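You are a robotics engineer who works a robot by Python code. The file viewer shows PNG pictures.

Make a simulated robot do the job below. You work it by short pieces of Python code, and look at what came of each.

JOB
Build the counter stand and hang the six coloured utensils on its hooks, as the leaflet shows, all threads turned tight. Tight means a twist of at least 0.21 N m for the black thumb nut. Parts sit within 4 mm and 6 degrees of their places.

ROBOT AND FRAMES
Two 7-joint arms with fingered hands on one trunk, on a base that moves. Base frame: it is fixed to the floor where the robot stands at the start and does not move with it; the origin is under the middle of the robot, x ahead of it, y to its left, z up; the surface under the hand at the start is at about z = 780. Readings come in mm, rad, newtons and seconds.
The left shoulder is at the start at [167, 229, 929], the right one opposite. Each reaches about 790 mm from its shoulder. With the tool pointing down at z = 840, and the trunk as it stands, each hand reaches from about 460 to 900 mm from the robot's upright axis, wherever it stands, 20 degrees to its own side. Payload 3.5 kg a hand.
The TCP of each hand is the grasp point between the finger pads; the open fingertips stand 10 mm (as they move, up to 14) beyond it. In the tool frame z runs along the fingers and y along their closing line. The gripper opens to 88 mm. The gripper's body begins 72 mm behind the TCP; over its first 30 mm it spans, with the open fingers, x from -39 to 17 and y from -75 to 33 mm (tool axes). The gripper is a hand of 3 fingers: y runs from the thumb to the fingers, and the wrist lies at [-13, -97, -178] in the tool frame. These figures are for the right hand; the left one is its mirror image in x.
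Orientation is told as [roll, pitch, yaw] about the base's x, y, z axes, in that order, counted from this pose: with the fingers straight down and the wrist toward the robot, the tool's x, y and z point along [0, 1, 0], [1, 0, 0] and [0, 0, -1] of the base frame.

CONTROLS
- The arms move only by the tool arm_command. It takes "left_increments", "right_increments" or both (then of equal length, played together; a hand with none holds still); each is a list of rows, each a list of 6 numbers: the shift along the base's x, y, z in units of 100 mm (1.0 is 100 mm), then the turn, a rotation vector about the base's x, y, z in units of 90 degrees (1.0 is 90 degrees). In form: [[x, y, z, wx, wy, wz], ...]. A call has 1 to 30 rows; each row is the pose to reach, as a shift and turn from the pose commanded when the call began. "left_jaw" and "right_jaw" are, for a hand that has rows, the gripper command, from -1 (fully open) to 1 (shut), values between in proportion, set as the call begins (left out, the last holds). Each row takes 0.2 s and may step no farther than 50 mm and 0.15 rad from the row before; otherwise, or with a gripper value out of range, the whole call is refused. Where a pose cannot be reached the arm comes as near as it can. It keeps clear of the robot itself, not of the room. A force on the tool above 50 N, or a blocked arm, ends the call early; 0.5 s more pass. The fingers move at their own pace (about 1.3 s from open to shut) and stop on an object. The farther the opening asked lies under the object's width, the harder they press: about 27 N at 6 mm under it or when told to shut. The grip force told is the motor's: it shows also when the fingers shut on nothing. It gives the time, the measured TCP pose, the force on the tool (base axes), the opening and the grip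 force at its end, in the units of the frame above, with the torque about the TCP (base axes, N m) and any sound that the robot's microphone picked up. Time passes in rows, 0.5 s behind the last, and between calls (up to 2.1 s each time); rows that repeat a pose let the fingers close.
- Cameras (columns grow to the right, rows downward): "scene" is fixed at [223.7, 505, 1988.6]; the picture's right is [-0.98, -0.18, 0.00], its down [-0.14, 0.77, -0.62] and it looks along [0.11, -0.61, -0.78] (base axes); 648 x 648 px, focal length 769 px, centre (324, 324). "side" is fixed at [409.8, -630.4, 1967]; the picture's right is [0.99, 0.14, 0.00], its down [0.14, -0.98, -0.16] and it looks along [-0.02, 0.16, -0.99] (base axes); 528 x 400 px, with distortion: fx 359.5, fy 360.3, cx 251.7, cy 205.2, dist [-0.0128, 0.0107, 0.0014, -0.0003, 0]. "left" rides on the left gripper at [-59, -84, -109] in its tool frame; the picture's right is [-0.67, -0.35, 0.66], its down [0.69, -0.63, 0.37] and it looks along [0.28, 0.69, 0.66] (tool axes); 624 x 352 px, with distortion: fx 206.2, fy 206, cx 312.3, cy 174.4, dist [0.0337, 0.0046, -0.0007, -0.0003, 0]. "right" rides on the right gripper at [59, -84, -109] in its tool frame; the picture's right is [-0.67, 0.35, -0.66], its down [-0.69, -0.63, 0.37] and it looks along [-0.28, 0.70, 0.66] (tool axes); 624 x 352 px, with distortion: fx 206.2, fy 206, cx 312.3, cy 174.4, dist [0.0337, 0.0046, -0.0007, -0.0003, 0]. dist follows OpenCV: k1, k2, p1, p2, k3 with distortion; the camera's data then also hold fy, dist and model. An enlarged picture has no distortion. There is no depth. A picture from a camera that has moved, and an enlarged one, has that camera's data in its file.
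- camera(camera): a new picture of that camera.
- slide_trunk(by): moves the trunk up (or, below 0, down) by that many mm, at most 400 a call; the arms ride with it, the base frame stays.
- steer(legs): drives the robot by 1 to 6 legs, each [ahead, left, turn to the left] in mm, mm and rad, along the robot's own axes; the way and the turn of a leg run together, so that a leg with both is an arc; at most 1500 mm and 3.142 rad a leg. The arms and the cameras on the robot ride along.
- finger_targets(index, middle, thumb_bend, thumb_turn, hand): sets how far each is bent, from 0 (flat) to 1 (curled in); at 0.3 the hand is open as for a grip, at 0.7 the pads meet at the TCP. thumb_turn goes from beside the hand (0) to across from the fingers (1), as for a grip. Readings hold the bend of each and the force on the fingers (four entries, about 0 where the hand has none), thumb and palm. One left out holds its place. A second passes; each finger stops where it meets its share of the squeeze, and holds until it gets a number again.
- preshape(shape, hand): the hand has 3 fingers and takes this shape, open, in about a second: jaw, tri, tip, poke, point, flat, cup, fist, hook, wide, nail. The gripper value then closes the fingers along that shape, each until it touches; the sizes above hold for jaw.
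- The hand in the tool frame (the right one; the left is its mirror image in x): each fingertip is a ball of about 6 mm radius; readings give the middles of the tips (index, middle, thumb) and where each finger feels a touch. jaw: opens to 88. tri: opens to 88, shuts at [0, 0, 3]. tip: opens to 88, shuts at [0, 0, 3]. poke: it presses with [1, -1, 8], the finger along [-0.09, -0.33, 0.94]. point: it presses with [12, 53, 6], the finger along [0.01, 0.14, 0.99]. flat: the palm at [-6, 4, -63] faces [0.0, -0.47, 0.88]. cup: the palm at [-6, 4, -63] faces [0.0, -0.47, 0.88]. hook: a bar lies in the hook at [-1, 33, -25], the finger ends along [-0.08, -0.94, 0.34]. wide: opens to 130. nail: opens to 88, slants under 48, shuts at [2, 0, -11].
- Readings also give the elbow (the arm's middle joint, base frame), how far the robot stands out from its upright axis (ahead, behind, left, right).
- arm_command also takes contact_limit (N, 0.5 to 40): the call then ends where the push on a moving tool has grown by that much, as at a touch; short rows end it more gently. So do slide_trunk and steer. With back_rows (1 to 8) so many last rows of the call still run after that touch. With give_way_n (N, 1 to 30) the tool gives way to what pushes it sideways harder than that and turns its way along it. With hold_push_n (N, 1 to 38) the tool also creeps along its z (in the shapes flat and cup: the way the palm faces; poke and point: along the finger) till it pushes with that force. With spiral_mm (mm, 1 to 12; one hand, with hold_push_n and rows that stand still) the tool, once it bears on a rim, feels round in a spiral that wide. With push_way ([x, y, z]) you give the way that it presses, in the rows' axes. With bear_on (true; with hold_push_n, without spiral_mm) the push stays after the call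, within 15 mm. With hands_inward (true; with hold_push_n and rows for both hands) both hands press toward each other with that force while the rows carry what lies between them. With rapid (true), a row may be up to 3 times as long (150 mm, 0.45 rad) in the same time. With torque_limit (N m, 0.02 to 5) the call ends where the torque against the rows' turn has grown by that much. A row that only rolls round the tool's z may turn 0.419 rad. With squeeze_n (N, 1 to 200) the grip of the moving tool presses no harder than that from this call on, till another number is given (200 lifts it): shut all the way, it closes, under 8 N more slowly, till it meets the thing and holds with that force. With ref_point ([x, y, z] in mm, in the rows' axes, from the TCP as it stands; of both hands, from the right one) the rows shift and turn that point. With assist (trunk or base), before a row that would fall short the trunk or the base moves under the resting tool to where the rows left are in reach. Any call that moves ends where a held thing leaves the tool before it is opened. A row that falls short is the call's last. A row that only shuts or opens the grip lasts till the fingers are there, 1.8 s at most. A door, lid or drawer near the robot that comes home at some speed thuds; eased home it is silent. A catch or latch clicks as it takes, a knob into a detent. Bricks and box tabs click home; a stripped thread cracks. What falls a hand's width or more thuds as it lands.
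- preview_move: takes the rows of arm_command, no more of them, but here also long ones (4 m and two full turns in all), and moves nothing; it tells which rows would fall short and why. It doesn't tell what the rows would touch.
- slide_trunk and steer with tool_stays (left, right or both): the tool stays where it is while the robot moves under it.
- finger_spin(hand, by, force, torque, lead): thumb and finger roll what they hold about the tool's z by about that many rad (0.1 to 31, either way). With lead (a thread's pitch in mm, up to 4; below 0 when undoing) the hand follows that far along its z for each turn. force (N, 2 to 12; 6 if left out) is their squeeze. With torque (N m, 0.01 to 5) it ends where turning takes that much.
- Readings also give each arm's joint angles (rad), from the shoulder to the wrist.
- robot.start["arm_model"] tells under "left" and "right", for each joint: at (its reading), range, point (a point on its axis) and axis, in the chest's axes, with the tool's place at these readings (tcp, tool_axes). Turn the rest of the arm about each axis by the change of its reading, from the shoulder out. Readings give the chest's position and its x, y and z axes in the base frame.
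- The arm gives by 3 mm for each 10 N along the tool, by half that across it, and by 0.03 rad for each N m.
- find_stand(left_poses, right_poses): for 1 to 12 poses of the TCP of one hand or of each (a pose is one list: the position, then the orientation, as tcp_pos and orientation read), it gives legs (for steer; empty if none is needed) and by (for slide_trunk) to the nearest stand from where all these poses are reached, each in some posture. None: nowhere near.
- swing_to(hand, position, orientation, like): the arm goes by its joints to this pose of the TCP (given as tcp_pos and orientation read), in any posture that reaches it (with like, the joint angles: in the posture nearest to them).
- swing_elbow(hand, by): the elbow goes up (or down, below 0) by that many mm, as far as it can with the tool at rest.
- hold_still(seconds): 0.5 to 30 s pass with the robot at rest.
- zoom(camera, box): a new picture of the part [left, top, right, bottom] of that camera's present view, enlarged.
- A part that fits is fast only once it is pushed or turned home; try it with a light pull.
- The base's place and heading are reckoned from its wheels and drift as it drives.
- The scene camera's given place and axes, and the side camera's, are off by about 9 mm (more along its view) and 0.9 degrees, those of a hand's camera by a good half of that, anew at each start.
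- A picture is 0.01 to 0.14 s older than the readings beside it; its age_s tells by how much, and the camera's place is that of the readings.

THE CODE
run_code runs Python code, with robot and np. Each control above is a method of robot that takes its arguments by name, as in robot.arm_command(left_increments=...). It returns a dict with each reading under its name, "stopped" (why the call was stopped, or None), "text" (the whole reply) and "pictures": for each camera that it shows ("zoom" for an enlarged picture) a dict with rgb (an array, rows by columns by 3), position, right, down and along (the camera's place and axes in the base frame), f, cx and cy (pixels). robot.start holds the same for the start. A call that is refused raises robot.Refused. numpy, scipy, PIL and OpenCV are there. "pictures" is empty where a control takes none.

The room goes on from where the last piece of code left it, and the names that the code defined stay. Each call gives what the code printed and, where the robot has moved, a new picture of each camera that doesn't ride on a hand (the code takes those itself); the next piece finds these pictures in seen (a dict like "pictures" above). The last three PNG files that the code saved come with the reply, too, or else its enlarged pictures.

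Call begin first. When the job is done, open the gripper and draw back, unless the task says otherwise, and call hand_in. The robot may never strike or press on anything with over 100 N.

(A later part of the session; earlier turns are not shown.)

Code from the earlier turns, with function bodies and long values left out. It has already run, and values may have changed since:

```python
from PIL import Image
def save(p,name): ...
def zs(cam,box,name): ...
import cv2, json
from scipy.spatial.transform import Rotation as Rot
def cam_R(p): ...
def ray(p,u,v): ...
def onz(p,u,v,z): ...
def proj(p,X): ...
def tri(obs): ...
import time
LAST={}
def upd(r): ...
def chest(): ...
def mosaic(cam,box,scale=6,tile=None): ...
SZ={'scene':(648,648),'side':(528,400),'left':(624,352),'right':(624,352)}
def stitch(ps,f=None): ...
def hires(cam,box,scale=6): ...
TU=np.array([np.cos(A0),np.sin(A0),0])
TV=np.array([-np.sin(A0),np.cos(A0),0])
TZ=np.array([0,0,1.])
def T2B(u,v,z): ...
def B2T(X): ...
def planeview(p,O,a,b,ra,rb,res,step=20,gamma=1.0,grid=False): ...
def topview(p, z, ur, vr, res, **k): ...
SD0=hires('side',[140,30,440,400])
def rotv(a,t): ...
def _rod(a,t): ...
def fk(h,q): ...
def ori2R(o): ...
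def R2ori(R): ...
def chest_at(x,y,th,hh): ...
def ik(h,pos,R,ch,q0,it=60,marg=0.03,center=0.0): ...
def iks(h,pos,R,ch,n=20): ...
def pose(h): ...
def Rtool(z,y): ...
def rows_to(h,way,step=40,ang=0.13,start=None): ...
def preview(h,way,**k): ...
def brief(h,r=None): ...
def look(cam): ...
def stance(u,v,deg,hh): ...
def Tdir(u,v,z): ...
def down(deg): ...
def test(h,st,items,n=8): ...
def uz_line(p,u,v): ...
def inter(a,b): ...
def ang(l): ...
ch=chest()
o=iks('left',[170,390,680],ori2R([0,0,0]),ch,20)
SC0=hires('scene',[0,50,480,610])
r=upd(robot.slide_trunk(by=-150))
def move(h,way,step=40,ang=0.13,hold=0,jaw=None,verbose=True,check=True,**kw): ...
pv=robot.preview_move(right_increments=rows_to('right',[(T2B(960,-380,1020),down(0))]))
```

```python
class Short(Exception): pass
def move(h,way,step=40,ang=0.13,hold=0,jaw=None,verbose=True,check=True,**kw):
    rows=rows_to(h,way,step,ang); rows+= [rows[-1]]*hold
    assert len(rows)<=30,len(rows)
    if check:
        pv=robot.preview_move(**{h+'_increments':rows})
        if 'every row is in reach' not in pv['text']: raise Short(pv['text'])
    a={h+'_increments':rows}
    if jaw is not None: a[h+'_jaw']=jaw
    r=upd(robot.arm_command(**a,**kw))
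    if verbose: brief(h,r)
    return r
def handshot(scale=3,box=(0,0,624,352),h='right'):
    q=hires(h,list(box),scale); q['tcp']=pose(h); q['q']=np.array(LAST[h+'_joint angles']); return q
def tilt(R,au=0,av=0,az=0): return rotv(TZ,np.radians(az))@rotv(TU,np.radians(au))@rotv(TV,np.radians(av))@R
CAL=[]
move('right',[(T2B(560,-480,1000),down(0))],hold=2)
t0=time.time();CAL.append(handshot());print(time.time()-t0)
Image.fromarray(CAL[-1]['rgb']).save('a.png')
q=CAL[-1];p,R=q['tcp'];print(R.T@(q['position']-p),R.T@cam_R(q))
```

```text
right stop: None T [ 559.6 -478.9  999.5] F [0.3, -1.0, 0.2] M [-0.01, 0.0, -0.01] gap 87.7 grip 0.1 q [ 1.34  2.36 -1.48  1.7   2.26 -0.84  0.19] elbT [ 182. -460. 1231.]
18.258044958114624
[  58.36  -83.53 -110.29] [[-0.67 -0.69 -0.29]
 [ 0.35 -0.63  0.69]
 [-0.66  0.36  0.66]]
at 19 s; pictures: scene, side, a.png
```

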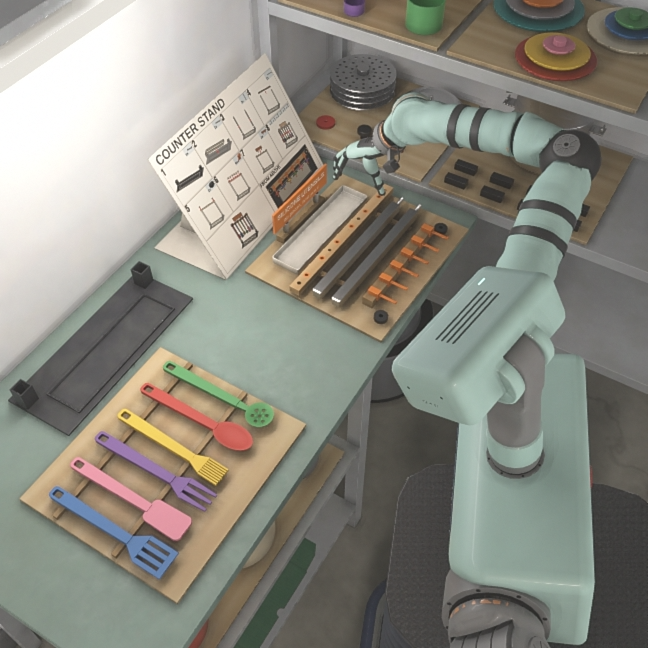

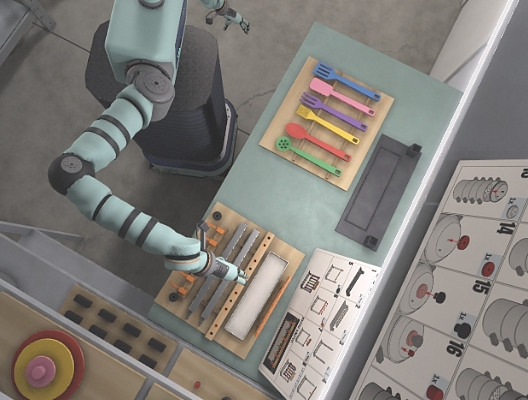

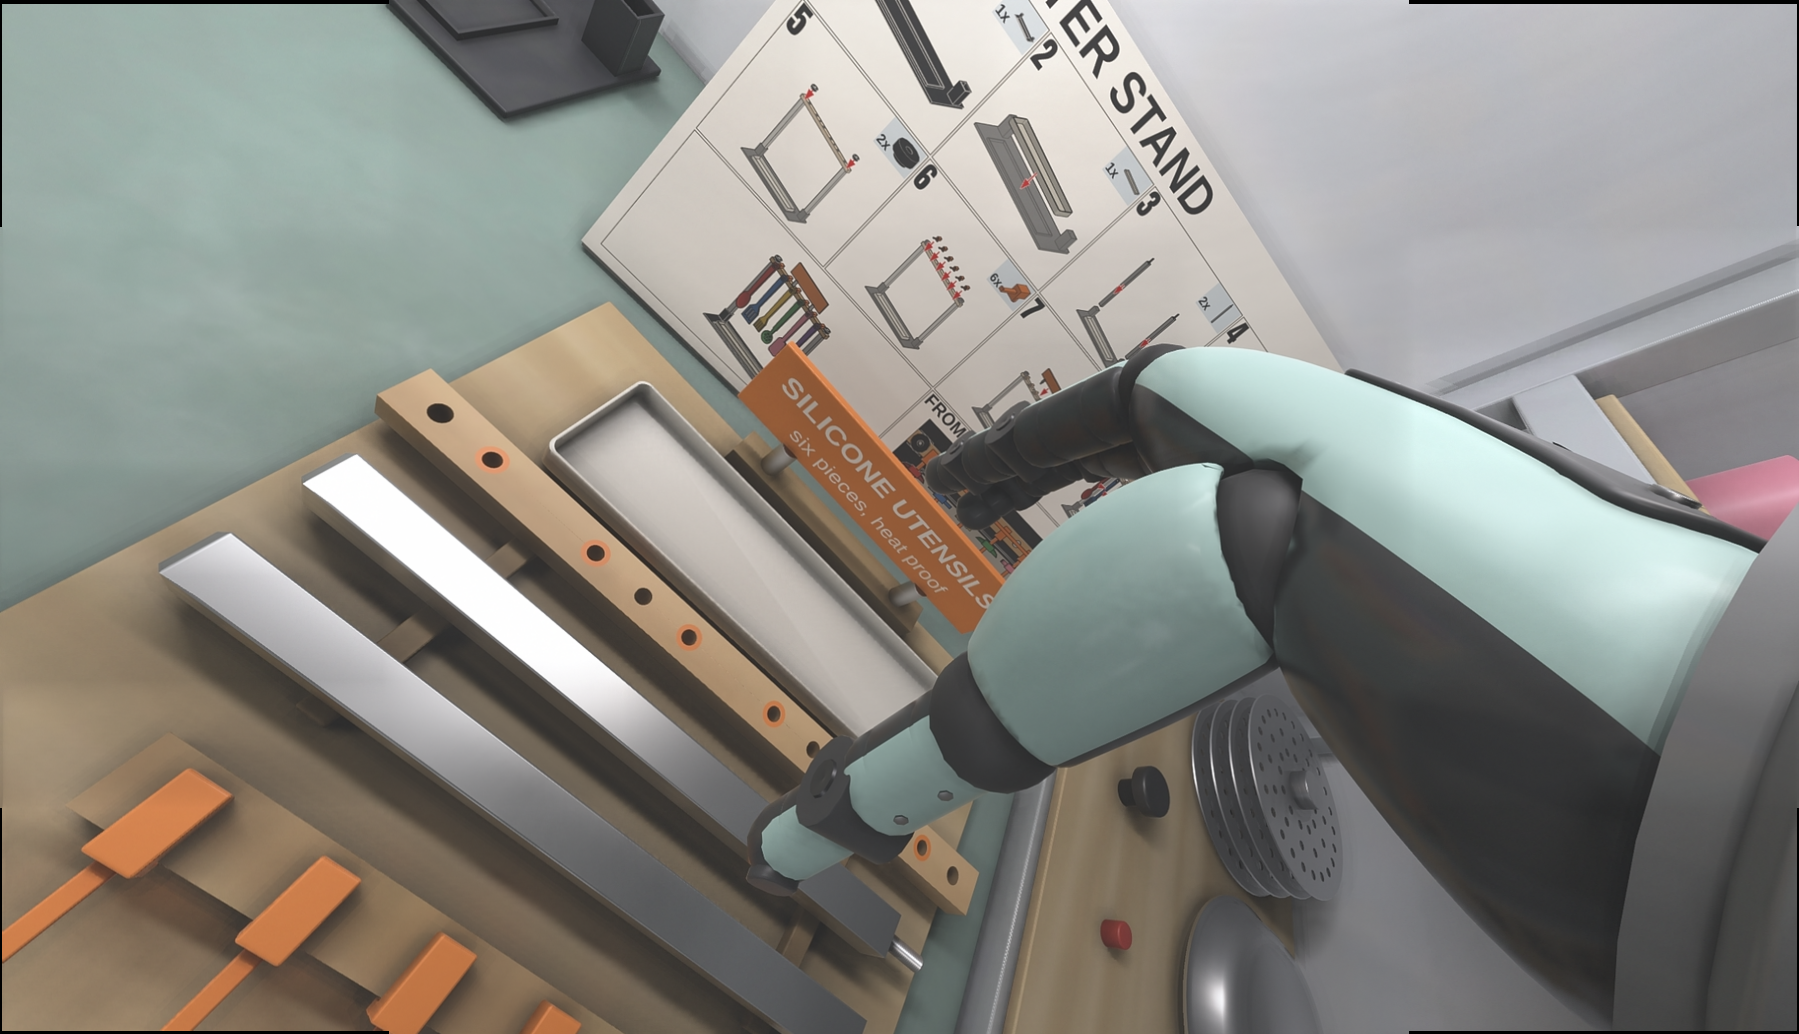

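```python
poses=[((600,-420,1020),tilt(down(0),0,0,-35)),((600,-540,1030),tilt(down(0),0,15,30)),((620,-400,1060),tilt(down(0),-25,0,0)),
       ((680,-330,1050),tilt(down(0),0,-30,-10)),((640,-560,1020),tilt(down(0),15,0,60)),((680,-280,1000),tilt(down(0),0,0,20)),((700,-130,1000),tilt(down(0),0,0,10)),((640,-20,1020),tilt(down(0),0,0,0))]
for pT,R in poses:
    try:
        move('right',[(T2B(*pT),R)],hold=2); CAL.append(handshot(3,(0,0,470,352)))
        q=CAL[-1];p,R=q['tcp'];print('   ',R.T@(q['position']-p),Rot.from_matrix(R.T@cam_R(q)).as_rotvec(degrees=True))
    except Short as e: print('short',str(e)[:300])
def sheet(ims,cols,w):
    ims=[Image.fromarray(i) if isinstance(i,np.ndarray) else i for i in ims]
    ims=[i.resize((w,int(i.height*w/i.width))) for i in ims];h=max(i.height for i in ims);rows=(len(ims)+cols-1)//cols
    S=Image.new('RGB',(w*cols,h*rows))
    for k,i in enumerate(ims): S.paste(i,((k%cols)*w,(k//cols)*h))
    return S
sheet([q['rgb'] for q in CAL[1:]],3,560).save('a.png')
```

```text
right stop: None T [ 599.6 -419.9 1021.4] F [0.1, -1.1, 0.1] M [-0.02, 0.01, 0.01] gap 87.7 grip 0.1 q [ 0.94  2.23 -0.94  1.83  1.81 -1.2   1.51] elbT [ 236. -436. 1249.]
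    [  58.39  -83.86 -109.1 ] [-41.6   46.77 130.8 ]
right stop: None T [ 600.6 -541.  1031.4] F [-0.2, 0.4, -0.8] M [-0.02, 0.0, 0.03] gap 87.8 grip 0.1 q [ 1.28  1.88 -1.18  0.74  2.71 -1.78 -0.36] elbT [ 316. -439. 1182.]
    [  60.2   -82.71 -109.09] [-41.64  46.81 130.84]
right stop: None T [ 620.3 -400.3 1058.9] F [-0.1, -0.1, 0.2] M [-0.01, -0.01, 0.02] gap 87.8 grip 0.0 q [ 1.14  2.1  -0.91  1.83  1.71 -1.39  0.9 ] elbT [ 259. -446. 1221.]
    [  59.56  -83.68 -108.87] [-41.58  46.99 130.81]
right stop: None T [ 680.9 -329.9 1048.6] F [0.5, 0.5, -0.1] M [-0.04, -0.02, -0.02] gap 87.8 grip 0.1 q [ 1.13  2.1  -1.08  2.01  0.9  -0.87  1.75] elbT [ 260. -449. 1219.]
    [  58.45  -83.43 -110.56] [-41.49  46.93 130.87]
short right hand would fall short: row 9, 10, 11, 12, 13 (row 9: the arm is stretched; short by 23.0 mm and 0.122 rad; no clear posture reaches the last pose from here; it does with the base 0.0 mm ahead and -200.0 to the left; with assist the robot looks for a place from which the rows are in reach)
righ
right stop: None T [ 677.3 -278.8 1001. ] F [-0.9, 0.9, 0.4] M [0.04, -0.01, -0.01] gap 87.8 grip 0.1 q [ 1.18  1.83 -0.96  1.61  2.01 -1.08  0.48] elbT [ 325. -437. 1176.]
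    [  59.09  -83.5  -110.08] [-41.49  46.75 130.78]
right stop: None T [ 701.9 -130.9  999.5] F [0.5, 0.5, 1.0] M [-0.02, 0.0, 0.0] gap 87.8 grip 0.1 q [ 1.41  1.44 -1.    1.64  1.66 -1.42  1.2 ] elbT [ 408. -370. 1145.]
    [  58.73  -84.37 -109.68] [-41.76  46.82 130.87]
right stop: None T [ 638.7  -19.7 1022.1] F [-0.6, -0.2, 0.6] M [-0.03, 0.02, 0.01] gap 87.8 grip 0.0 q [ 1.65  1.22 -1.13  1.8   1.72 -1.84  1.9 ] elbT [ 445. -302. 1161.]
    [  57.78  -84.93 -108.18] [-41.57  46.71 130.78]
at 31 s; pictures: scene, side, a.png
```

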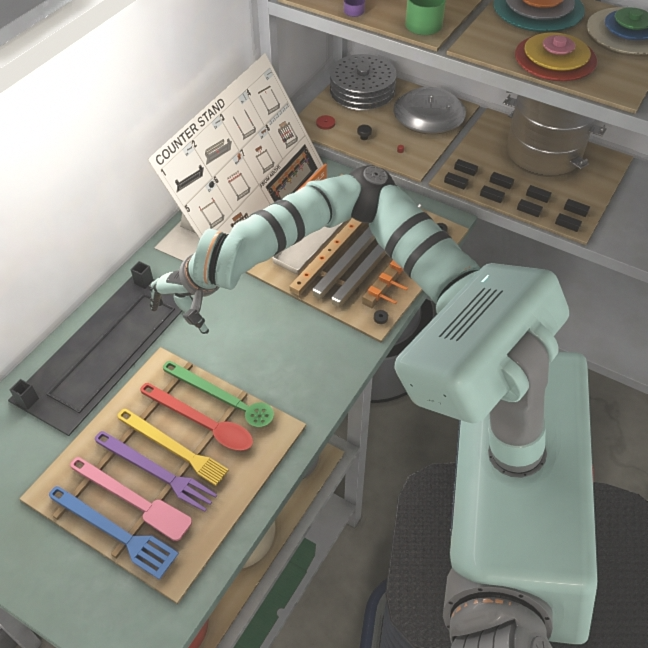

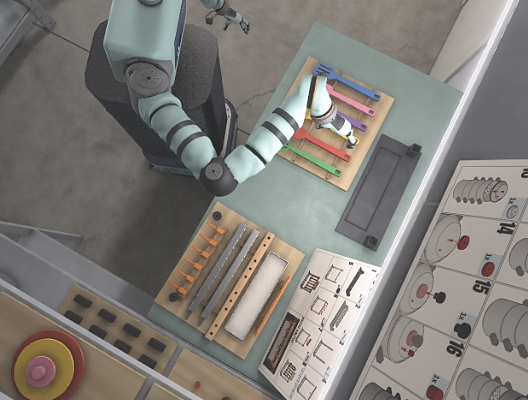

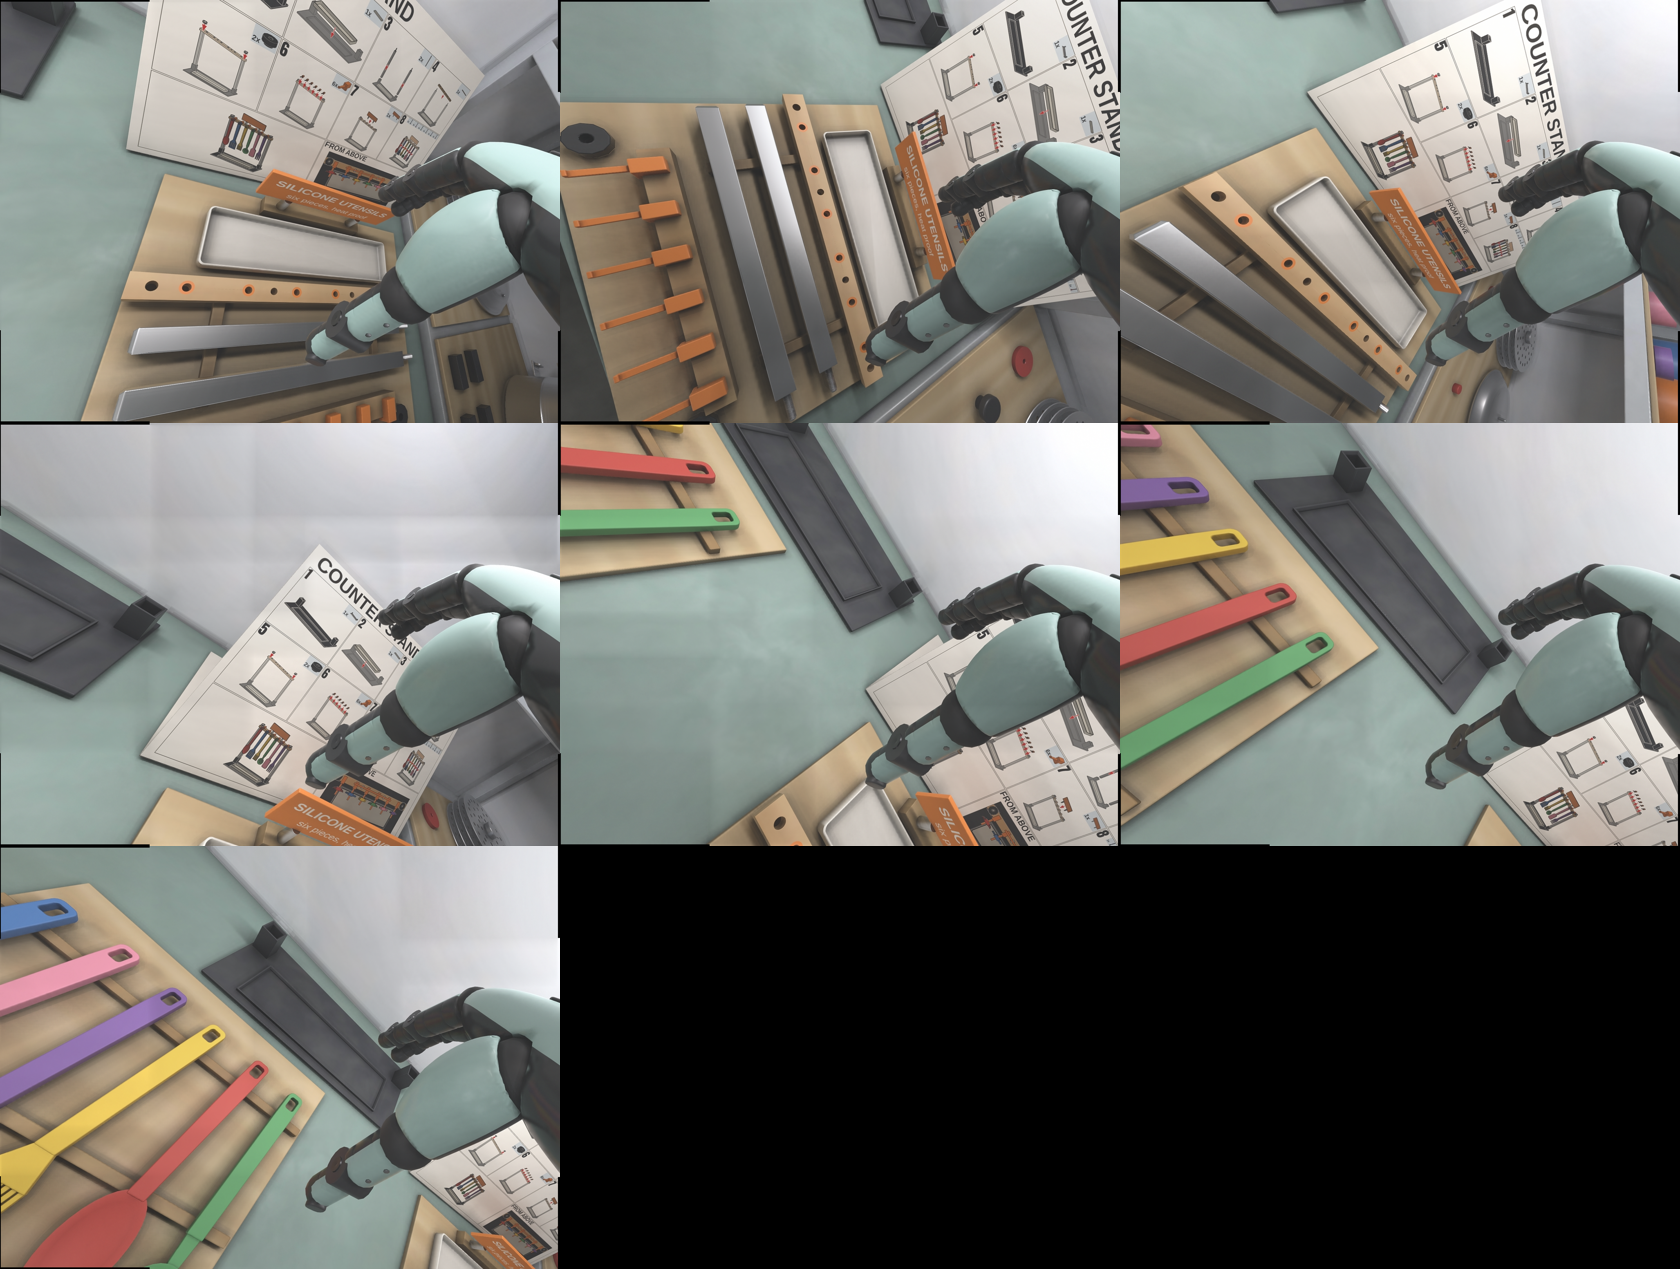

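```python
VIEWS=[SC0,SD0]+CAL
sift=cv2.SIFT_create(contrastThreshold=0.015,edgeThreshold=8)
def rect_feats(p,O,a,b,ra,rb,res):
    I=np.array(planeview(p,O,a,b,ra,rb,res,step=0));g=cv2.cvtColor(I,cv2.COLOR_RGB2GRAY)
    m=cv2.erode((I.sum(2)>0).astype(np.uint8),np.ones((15,15),np.uint8))
    kp,de=sift.detectAndCompute(g,m)
    if de is None: return np.zeros((0,2)),np.zeros((0,2)),np.zeros((0,128),np.float32),np.zeros(0),np.zeros(0)
    xy=np.array([k.pt for k in kp])-0.25
    s=ra[0]+np.sign(ra[1]-ra[0])*xy[:,0]/res;t=rb[0]+np.sign(rb[1]-rb[0])*xy[:,1]/res
    X=O+s[:,None]*a+t[:,None]*b
    return np.c_[s,t],proj(p,X),de,np.array([k.angle for k in kp]),np.array([k.size for k in kp])/res
P0=T2B(767,-282,783);P1=T2B(780,-700,783);la=(P1-P0)/np.linalg.norm(P1-P0);ln=np.cross(TZ,la);tl=np.radians(58);lb=ln*np.cos(tl)+TZ*np.sin(tl)
PL=[(P0,la,lb,(0,430),(330,0),2.5),(np.array([0,0,815.]),TV,TU,(-290,-720),(750,390),2.5),(np.array([0,0,800.]),TV,TU,(330,-230),(950,420),2.5),(T2B(722,-510,0),-TV,TZ,(-120,120),(910,820),3)]
sheet([planeview(v,*PL[0],step=0) for v in VIEWS],4,400).save('a.png')
FE=[[rect_feats(v,*pl_) for v in VIEWS] for pl_ in PL]
print([[len(f[0]) for f in F] for F in FE])
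```

```text
[[2313, 3002, 2320, 3075, 1982, 3409, 2399, 1393, 1131, 1547], [922, 1085, 445, 484, 738, 445, 108, 142, 5, 95], [816, 1150, 47, 10, 36, 14, 50, 234, 359, 554], [419, 42, 582, 503, 441, 390, 358, 115, 0, 162]]
at 31 s; pictures: a.png
```

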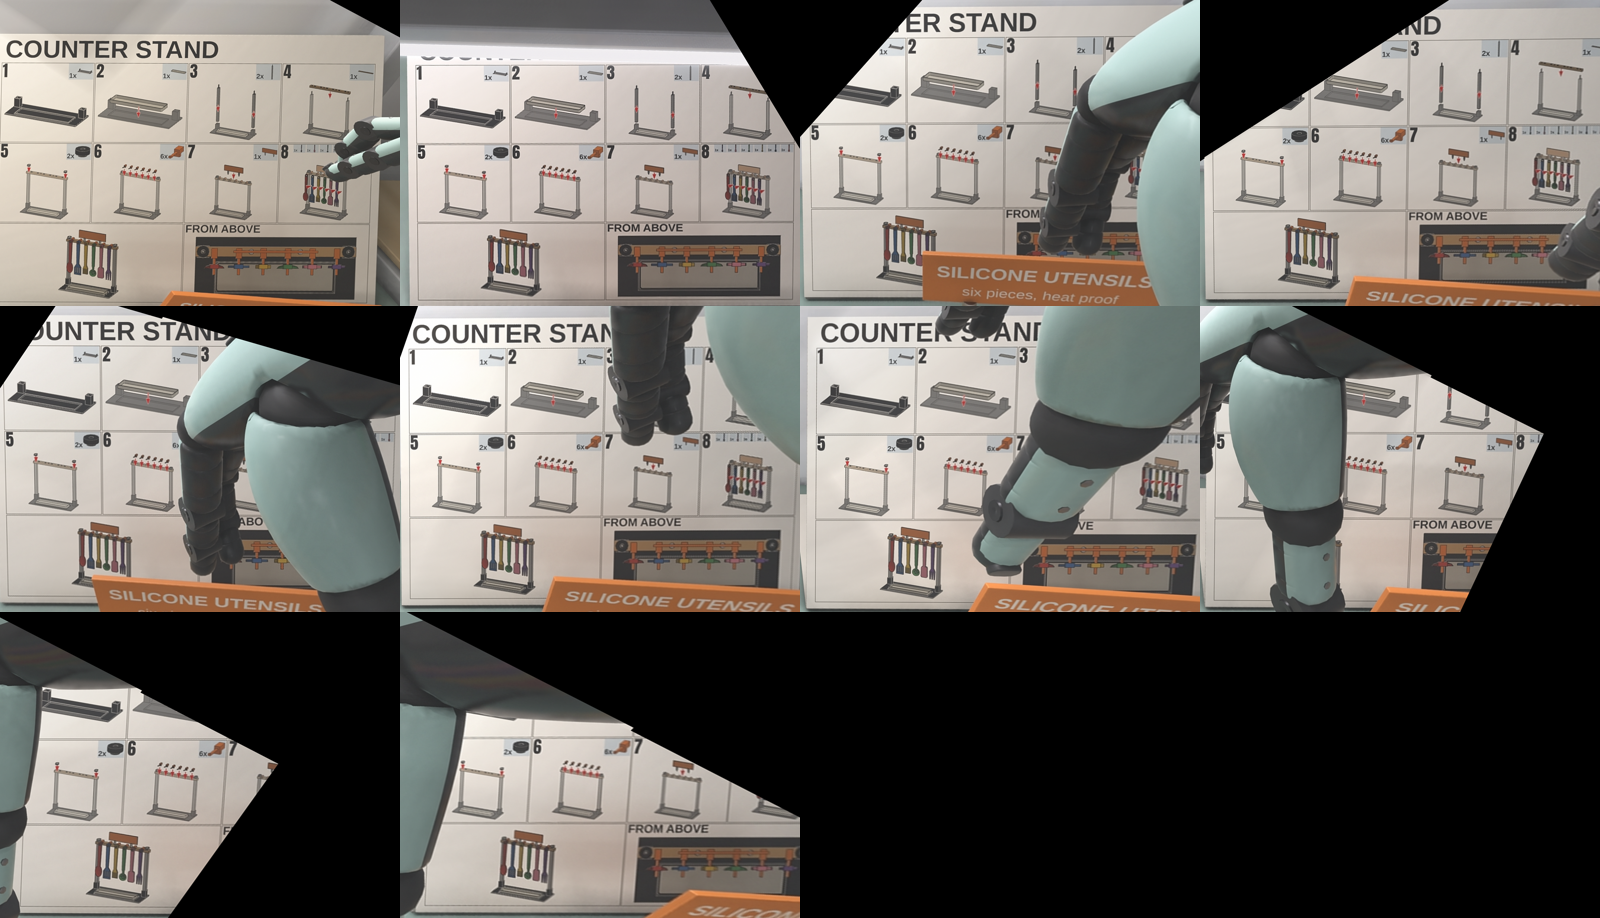

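```python
from scipy.optimize import least_squares
from scipy.sparse import lil_matrix
def tracks_from(FE,gate=32):
    TRK=[]
    for F in FE:
        par={}
        def find(a):
            while par.setdefault(a,a)!=a: a=par[a]
            return a
        for i in range(len(F)):
            for j in range(i+1,len(F)):
                a,b=F[i],F[j]
                if len(a[0])<2 or len(b[0])<2: continue
                D=np.sqrt(np.maximum((a[2]**2).sum(1)[:,None]+(b[2]**2).sum(1)[None]-2*a[2]@b[2].T,0))
                G=np.linalg.norm(a[0][:,None]-b[0][None],axis=2)>(gate if i<2 else 14)
                D[G]=1e4
                dA=np.abs((a[3][:,None]-b[3][None]+180)%360-180)>20
                D[dA]=1e4
                k=D.argmin(1);d=D[np.arange(len(k)),k];D2=D.copy();D2[np.arange(len(k)),k]=1e4
                ok=(d<170)&(d<0.6*D2.min(1))&(D.argmin(0)[k]==np.arange(len(k)))&(a[4]<8)
                for m in np.where(ok)[0]: par[find((i,m))]=find((j,k[m]))
        gr={}
        for n in list(par): gr.setdefault(find(n),[]).append(n)
        for g in gr.values():
            if len(set(i for i,_ in g))==len(g) and len(g)>=3: TRK.append([(i,*F[i][1][m]) for i,m in g])
    return TRK
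TRK=tracks_from(FE);print(len(TRK),np.bincount([o[0] for t in TRK for o in t]))
def apply(p,x):
    """x: shift (camera axes, mm), turn (camera axes, deg)"""
    R=cam_R(p);q=dict(p);Rn=R@Rot.from_rotvec(x[3:6],degrees=True).as_matrix()
    q.update(position=np.array(p['position'])+R@x[:3],right=Rn[:,0],down=Rn[:,1],along=Rn[:,2]);return q
def ba(VIEWS,TRK,kinds,pose_sig=(0.3,0.03),x0=None):
    obs=np.array([(k,*o) for k,t in enumerate(TRK) for o in t]);pi=obs[:,0].astype(int);vi=obs[:,1].astype(int)
    nv=len(VIEWS);f=np.array([v['f'] for v in VIEWS])
    dirs=np.c_[(obs[:,2]-np.array([v['cx'] for v in VIEWS])[vi])/f[vi],(obs[:,3]-np.array([v['cy'] for v in VIEWS])[vi])/f[vi],np.ones(len(obs))];dirs/=np.linalg.norm(dirs,axis=1)[:,None]
    Rs=np.array([cam_R(v) for v in VIEWS]);Ps=np.array([v['position'] for v in VIEWS]);kinds=np.array(kinds)
    w=np.ones(len(obs))
    def res(x,full=False):
        m=x[:18].reshape(3,6)[kinds]+x[18:].reshape(nv,6)
        Rn=Rs@Rot.from_rotvec(m[:,3:],degrees=True).as_matrix();Pn=Ps+np.einsum('nij,nj->ni',Rs,m[:,:3])
        d=np.einsum('nij,nj->ni',Rn[vi],dirs);o=Pn[vi]
        M=(np.eye(3)-d[:,:,None]*d[:,None,:])
        A=np.zeros((len(TRK),3,3));b=np.zeros((len(TRK),3))
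        np.add.at(A,pi,M*w[:,None,None]);np.add.at(b,pi,np.einsum('nij,nj->ni',M,o)*w[:,None])
        X=np.linalg.solve(A+1e-9*np.eye(3),b[...,None])[...,0]
        e=np.einsum('nij,nj->ni',M,X[pi]-o)
        if full: return X,np.linalg.norm(e,axis=1)
        pr=x[18:].reshape(nv,6)/np.array([pose_sig[0]]*3+[pose_sig[1]]*3)*np.where(kinds<2,100,1)[:,None]
        return np.r_[(e*np.sqrt(w)[:,None]).ravel()/0.3,pr.ravel(),(x[:18].reshape(3,6)/np.array([12,12,12,1.2,1.2,1.2])).ravel()]
    x=np.zeros(18+6*nv) if x0 is None else x0
    for s in (5,2,1,0.5,0.3,0.25):
        x=least_squares(res,x,max_nfev=4).x
        X,e=res(x,True);w[:]=1/(1+(e/s)**2)**2+1e-6
    x=least_squares(res,x,max_nfev=6).x;X,e=res(x,True)
    return x,X,e,vi,pi
t0=time.time()
x,XP,e,vi,pi=ba(VIEWS,TRK,[0,1]+[2]*len(CAL))
print(time.time()-t0);print(x[:18].reshape(3,6));print(np.round(x[18:].reshape(-1,6),3));print([round(np.median(e[vi==k]),3) for k in range(len(VIEWS))])
print(np.histogram2d(B2T(XP)[:,0],B2T(XP)[:,1],bins=[np.arange(400,1001,100),np.arange(-750,351,100)])[0].astype(int))
```

```text
1911 [ 943 1042 1054 1189  882 1342  980  600  366  205]
22.63992428779602
[[12.28 -7.89 -1.08  0.33  0.01  0.13]
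 [ 2.39  0.57 -2.43  0.28 -0.11  0.24]
 [-0.33  3.66  7.59 -0.3  -0.84 -0.14]]
[[ 0.   -0.   -0.    0.    0.    0.  ]
 [ 0.    0.   -0.    0.   -0.    0.  ]
 [-0.17 -0.47 -0.28  0.05 -0.04  0.03]
 [ 0.42 -0.25  0.39 -0.01  0.05 -0.03]
 [-0.19 -0.18 -0.05 -0.01  0.02 -0.07]
 [ 0.14  0.67 -0.86 -0.03  0.03  0.01]
 [-0.35 -0.15 -0.23 -0.03 -0.01  0.03]
 [ 0.4   0.62  0.87 -0.01 -0.01  0.01]
 [-0.37  0.13 -0.22 -0.   -0.04 -0.  ]
 [ 0.13 -0.37  0.39  0.04  0.    0.02]]
[np.float64(0.071), np.float64(0.059), np.float64(0.043), np.float64(0.054), np.float64(0.047), np.float64(0.056), np.float64(0.049), np.float64(0.052), np.float64(0.063), np.float64(0.094)]
[[  0   1   0   1   0   0   0   0   0   0   0]
 [  0   0   1   2   1   0   0   0   0   0   0]
 [  0   1   7   5   1   0   0   1   1   0   0]
 [  5 159 226 138   6   2   2   2   0   1   0]
 [ 52 273 399 410 101   4   0   2   2   0   0]
 [  0   8  37  54   5   0   1   0   0   0   0]]
at 31 s; pictures: none, as the robot has not moved
```

```python
CORR={'scene':x[0:6].copy(),'side':x[6:12].copy(),'right':x[12:18].copy()}
xba=x.copy()
def fix(p,cam=None): return apply(p,CORR[cam or p['cam']])
def box_for(cam,X,rad):
    p=robot.camera(camera=cam)['pictures'][cam]; p=fixw(p,cam)
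    uv=proj(p,X)[0];d=(np.array(X)-p['position'])@p['along'];r=rad*p['f']/d*(1+((uv-[p['cx'],p['cy']])**2).sum()/p['f']**2)**0.5
    W,H=SZ[cam];return [max(0,uv[0]-r),max(0,uv[1]-r),min(W,uv[0]+r),min(H,uv[1]+r)]
def fixw(p,cam): return fix(p,cam)
def shot(cam,X,rad,scale=6):
    b=box_for(cam,X,rad); q=hires(cam,b,scale); raw={k:q[k] for k in('position','right','down','along')}
    q=fixw(q,cam); q['raw']=raw; q['tcp']=pose('right'); return q
def aim(p,X,rad,size=600,up=TZ):
    """virtual camera at p's place that looks at X, upright"""
    X=np.array(X,float);a=X-p['position'];d=np.linalg.norm(a);a/=d;r=np.cross(a,up);r/=np.linalg.norm(r);dn=np.cross(a,r)
    f=size/2/(rad/d);q=dict(position=np.array(p['position']),right=r,down=dn,along=a,f=f,cx=size/2,cy=size/2)
    K1=np.array([[p['f'],0,p['cx']],[0,p['f'],p['cy']],[0,0,1]]);K2=np.array([[f,0,size/2],[0,f,size/2],[0,0,1]])
    Hm=K1@cam_R(p).T@cam_R(q)@np.linalg.inv(K2)
    q['rgb']=cv2.warpPerspective(p['rgb'],Hm,(size,size),flags=cv2.INTER_CUBIC|cv2.WARP_INVERSE_MAP);return q
def draw(p,segs=(),balls=(),pts=(),gamma=1.0,col=(0,255,255),ticks=True):
    im=p['rgb'] if gamma==1 else (255*(p['rgb']/255.)**gamma).astype(np.uint8)
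    im=np.ascontiguousarray(im).copy()
    for s in segs:
        uv=proj(p,np.array(s)); cv2.polylines(im,[np.round(uv*16).astype(np.int32)],False,col,1,cv2.LINE_AA,4)
    for c,r in balls:
        uv=proj(p,c)[0];rr=r*p['f']/np.linalg.norm(c-p['position']);cv2.circle(im,tuple(int(v) for v in np.round(uv*16)),int(rr*16),(255,255,0),1,cv2.LINE_AA,4)
    for c in pts:
        uv=proj(p,c)[0];cv2.drawMarker(im,tuple(int(round(v)) for v in uv),(255,0,255),cv2.MARKER_CROSS,9,1)
    return Image.fromarray(im)
def tips(h='right'):
    p,R=pose(h);return p+np.array(LAST[h+'_fingertips'])@R.T
p,R=pose('right');ims=[]
for cam in('scene','side','right'):
    q=shot(cam,p,75);ims.append(draw(aim(q,p,65),balls=[(t,6) for t in tips()],gamma=0.6))
sheet(ims,3,600).save('a.png')
```

```text
at 31 s; pictures: a.png
```

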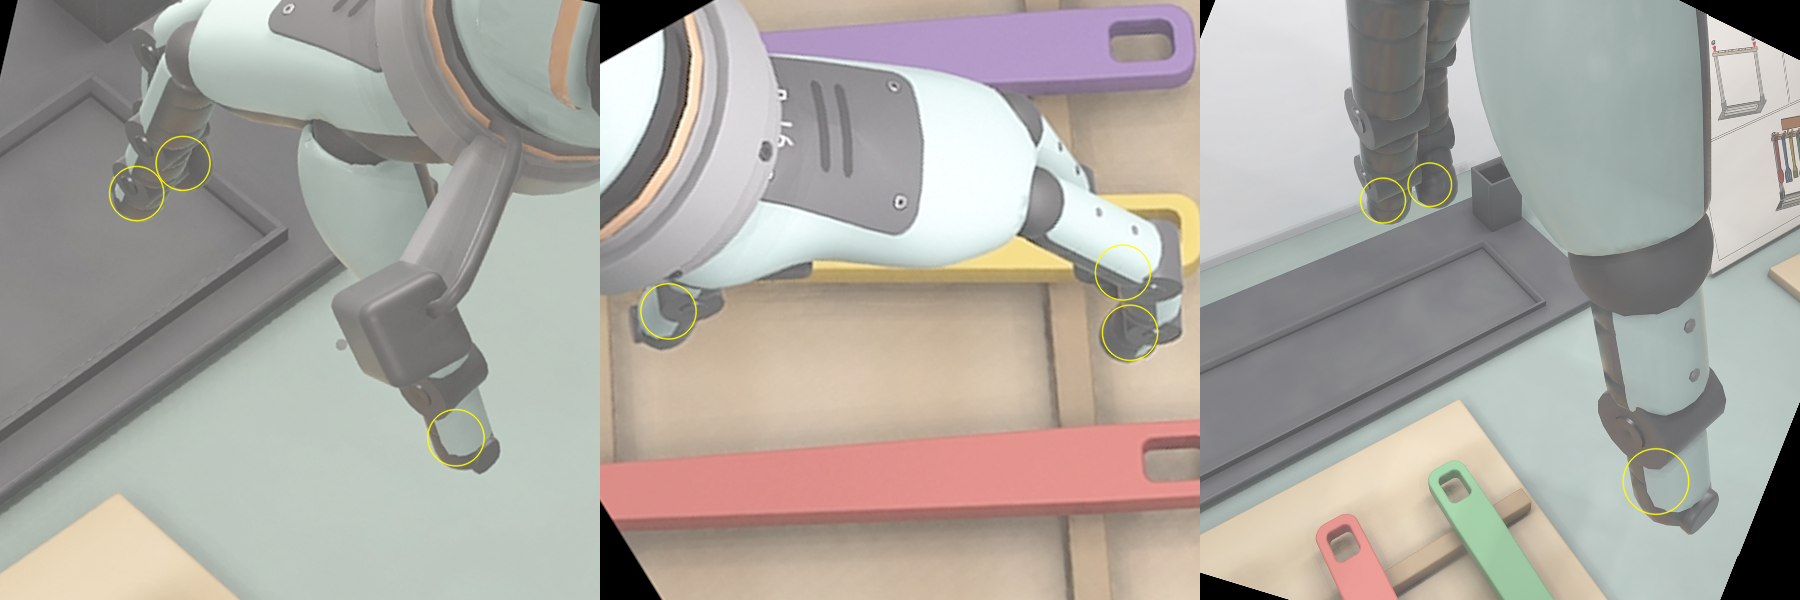

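```python
VW=[apply(v,xba[:18].reshape(3,6)[k]+xba[18:].reshape(-1,6)[i]) for i,(v,k) in enumerate(zip(VIEWS,[0,1]+[2]*len(CAL)))]
SCc,SDc=VW[0],VW[1]
topview(SDc,815,(390,760),(-720,-300),3.2,step=20).save('a.png')
topview(SCc,815,(390,760),(-720,-300),3.2,step=20).save('b.png')
sheet([topview(SDc,788,(770,960),(-230,200),3.2,step=20,gamma=0.6),topview(SCc,788,(770,960),(-230,200),3.2,step=20,gamma=0.6)],1,1376).save('c.png')
```

```text
at 31 s; pictures: a.png, b.png, c.png
```

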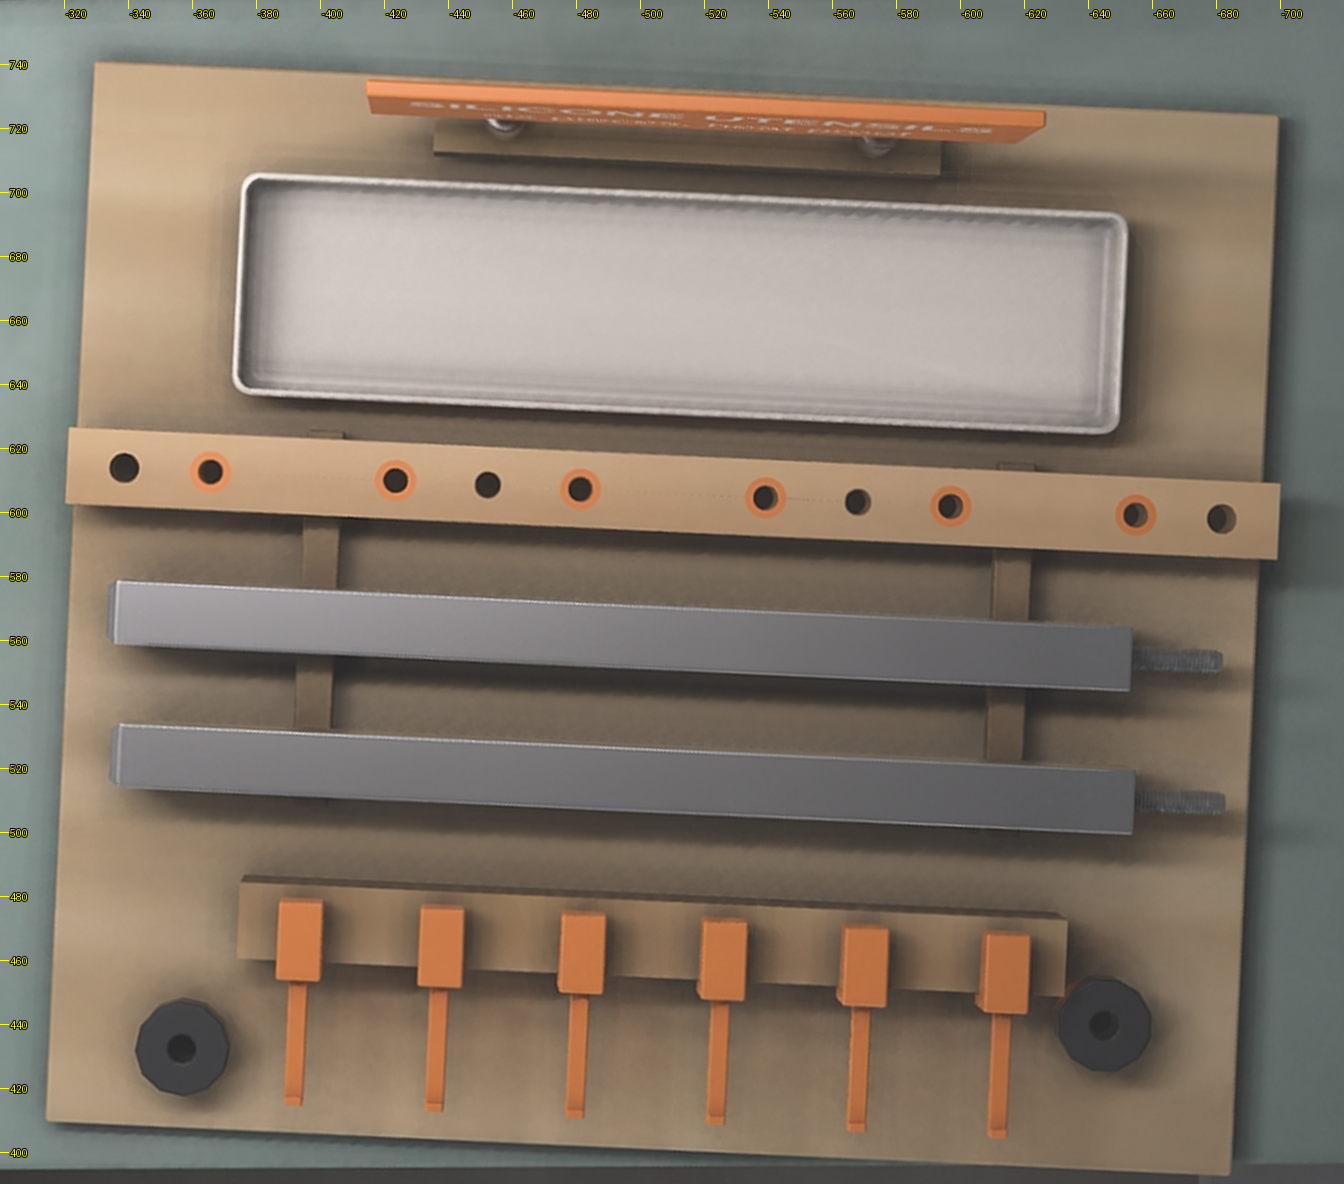

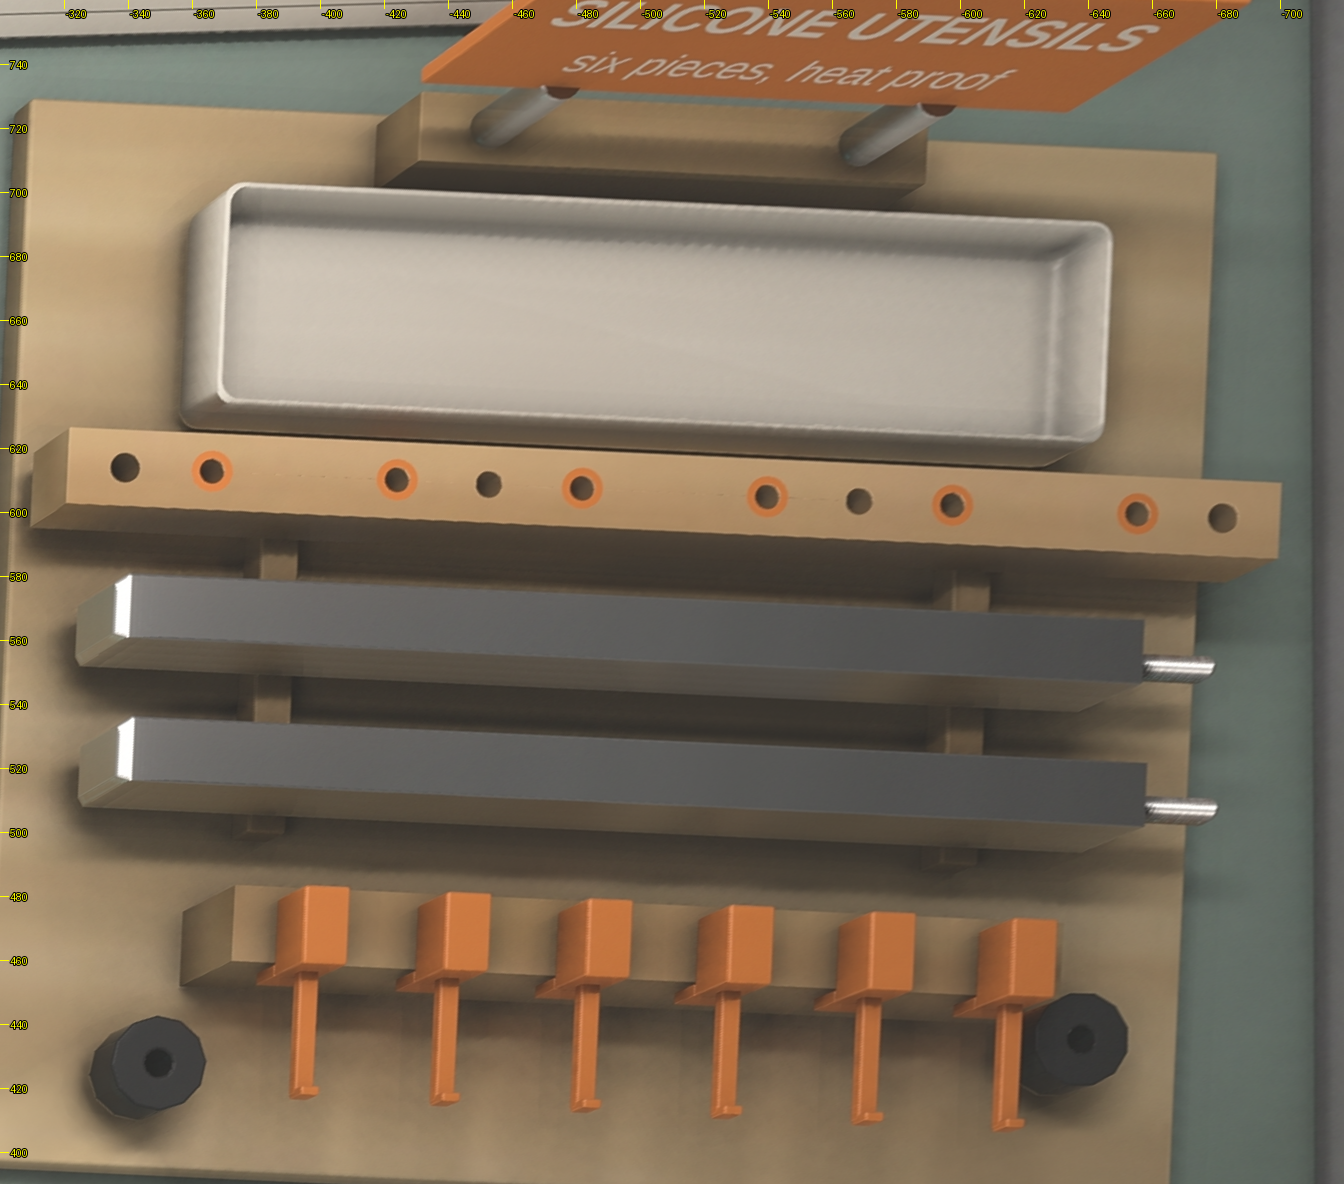

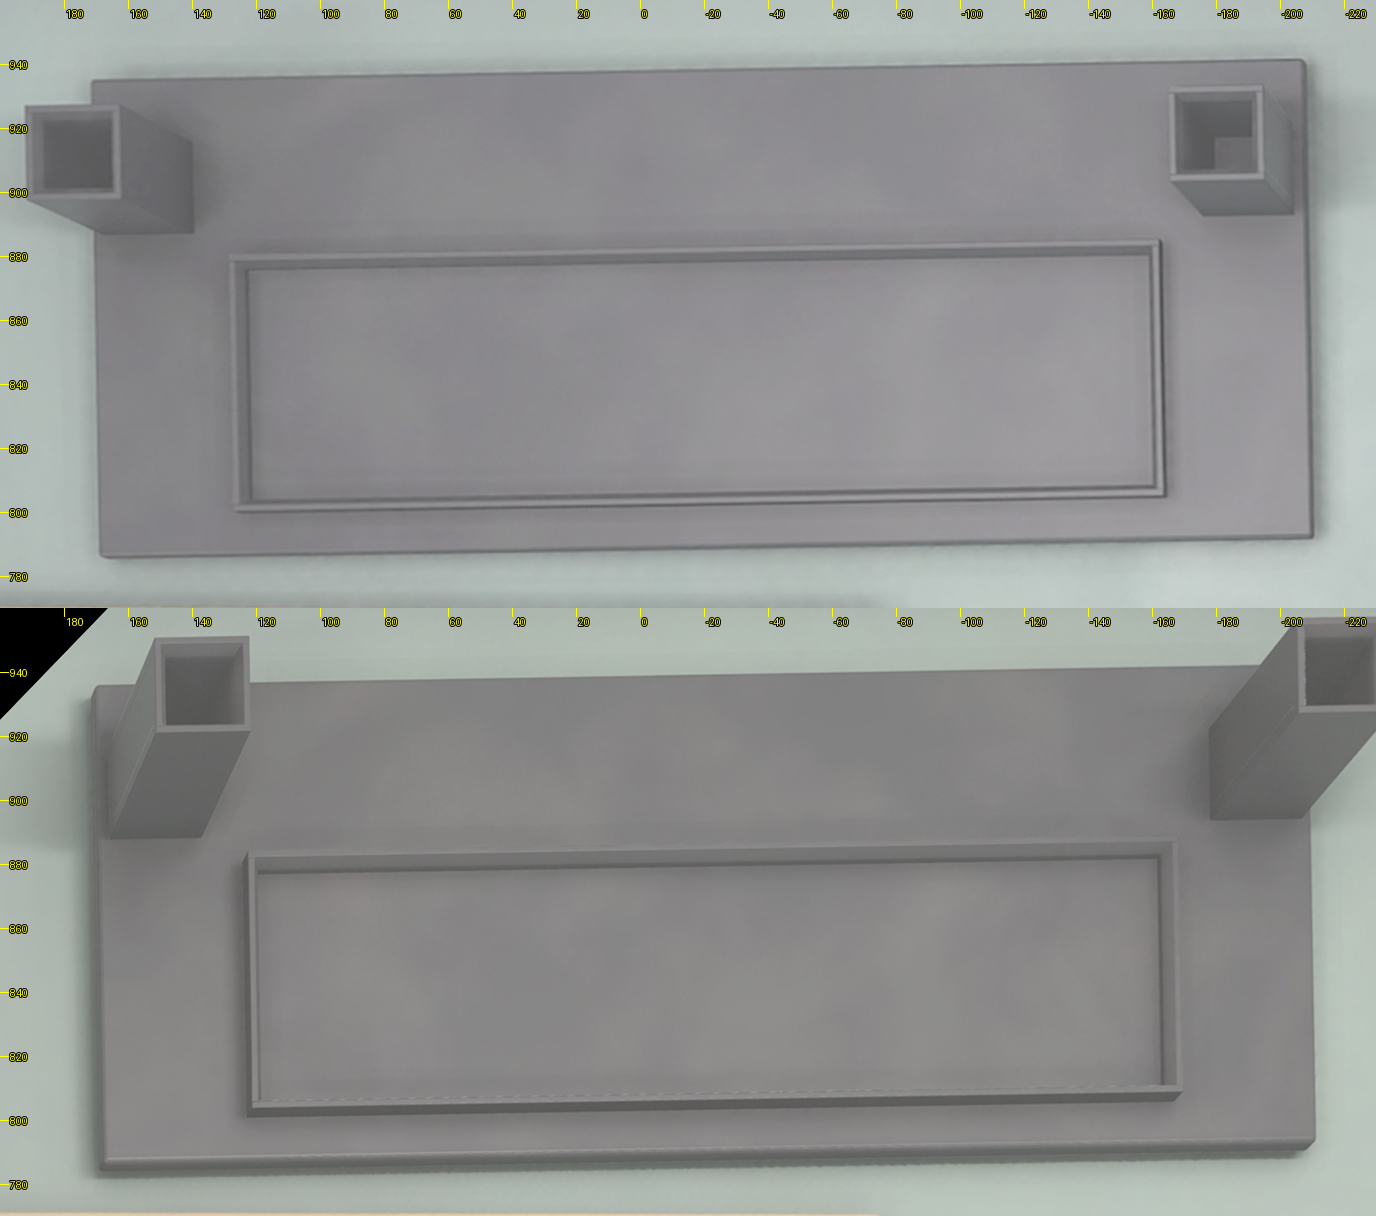

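```python
def tv2w(px,py,z,umax,vmax,res): return T2B(umax-py/res,vmax-px/res,z)
def tri2(a,b,z,umax,vmax,res=3.2,dy=0):
    Xa=tv2w(*a,z,umax,vmax,res);Xb=tv2w(b[0],b[1]-dy,z,umax,vmax,res)
    X,e=tri([(SDc,*proj(SDc,Xa)[0]),(SCc,*proj(SCc,Xb)[0])]);return X,e
M={}
for n,a,b in [('boardFL',(96,62),(33,100)),('boardFR',(1279,116),(1217,154)),('barL',(124,467),(125,467)),('barR',(1221,519),(1222,518)),('barFL',(69,427),(70,428)),('barNR',(1277,560),(1278,558)),
  ('postA_FL',(117,581),(132,575)),('postA_NR',(1130,691),(1143,682)),('postB_FL',(120,724),(134,718)),('postB_NR',(1132,834),(1145,825)),
  ('hook1_FR',(323,900),(349,887)),('hook1_NL',(277,980),(301,963)),('hook6_FR',(1031,934),(1057,920)),('railFL',(241,882),(235,885)),('nut1',(181,1048),(158,1062)),('nut2',(1103,1024),(1081,1039)),
  ('trayFL',(247,178),(234,187)),('trayNR',(1114,428),(1100,435)),('holderNL',(434,153),(419,160)),('signBL',(369,113),(421,81))]:
    X,e=tri2(a,b,815,760,-300);M[n]=X;print(n,B2T(X).round(1),e)
for n,a,b in [('baseNL',(101,556),(105,1160)),('baseNR',(1312,537),(1315,1139)),('baseFL',(92,81),(95,687)),('sockL_FL',(25,106),(154,638)),('sockL_NR',(121,197),(250,731)),('sockL_footNR',(194,233),(202,837)),('sockR_NL',(1171,179),(1299,712)),('sockR_footNL',(1203,215),(1210,820)),('rimFL',(230,256),(248,852)),('rimNR',(1165,496),(1182,1091))]:
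    X,e=tri2(a,b,788,960,200,dy=608);M[n]=X;print(n,B2T(X).round(1),e)
topview(SDc,808,(420,780),(-90,320),3.2,step=20).save('a.png')
topview(SCc,808,(420,780),(-90,320),3.2,step=20).save('b.png')
```

```text
boardFL [ 743.3 -327.7  790.9] [0.0, 0.0]
boardFR [ 726.  -705.1  791. ] [0.1, 0.1]
barL [ 614.  -338.8  815.3] [0.1, 0.1]
barR [ 597.9 -681.4  815.5] [0.1, 0.1]
barFL [ 626.4 -321.7  815.1] [0.2, 0.2]
barNR [ 585.2 -698.8  815.6] [0.2, 0.2]
postA_FL [ 578.2 -337.2  820.1] [0.4, 0.4]
postA_NR [ 544.5 -652.1  820.1] [0.1, 0.1]
postB_FL [ 533.8 -338.1  819.8] [0.3, 0.3]
postB_NR [ 500.  -652.7  820.1] [0.1, 0.1]
hook1_FR [ 479.5 -401.4  824.2] [0.4, 0.4]
hook1_NL [ 455.3 -386.8  824.4] [0.3, 0.3]
hook6_FR [ 469.1 -620.8  824.4] [0.2, 0.2]
railFL [ 484.2 -375.1  812.9] [0.1, 0.1]
nut1 [ 431.1 -355.9  806.3] [0.0, 0.0]
nut2 [ 438.5 -646.3  806.3] [0.2, 0.2]
trayFL [ 704.6 -377.   809.9] [0.2, 0.2]
trayNR [ 626.5 -648.9  810. ] [0.2, 0.2]
holderNL [ 712.9 -435.5  809.7] [0.3, 0.3]
signBL [ 722.9 -415.7  834.3] [0.1, 0.1]
baseNL [786.2 167.7 789.8] [0.2, 0.2]
baseNR [ 792.4 -210.   789.8] [0.6, 0.6]
baseFL [934.4 170.7 789.2] [0.0, 0.0]
sockL_FL [914.3 167.  835. ] [0.0, 0.0]
sockL_NR [886.9 138.2 834.7] [0.2, 0.2]
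sockL_footNR [886.4 137.9 790.9] [0.1, 0.1]
sockR_NL [ 892.4 -176.9  834.9] [0.1, 0.1]
sockR_footNL [ 892.1 -176.6  790.5] [0.1, 0.1]
rimFL [878.6 124.9 795. ] [0.2, 0.2]
rimNR [ 804.2 -165.5  794.9] [0.4, 0.4]
at 31 s; pictures: a.png, b.png
```

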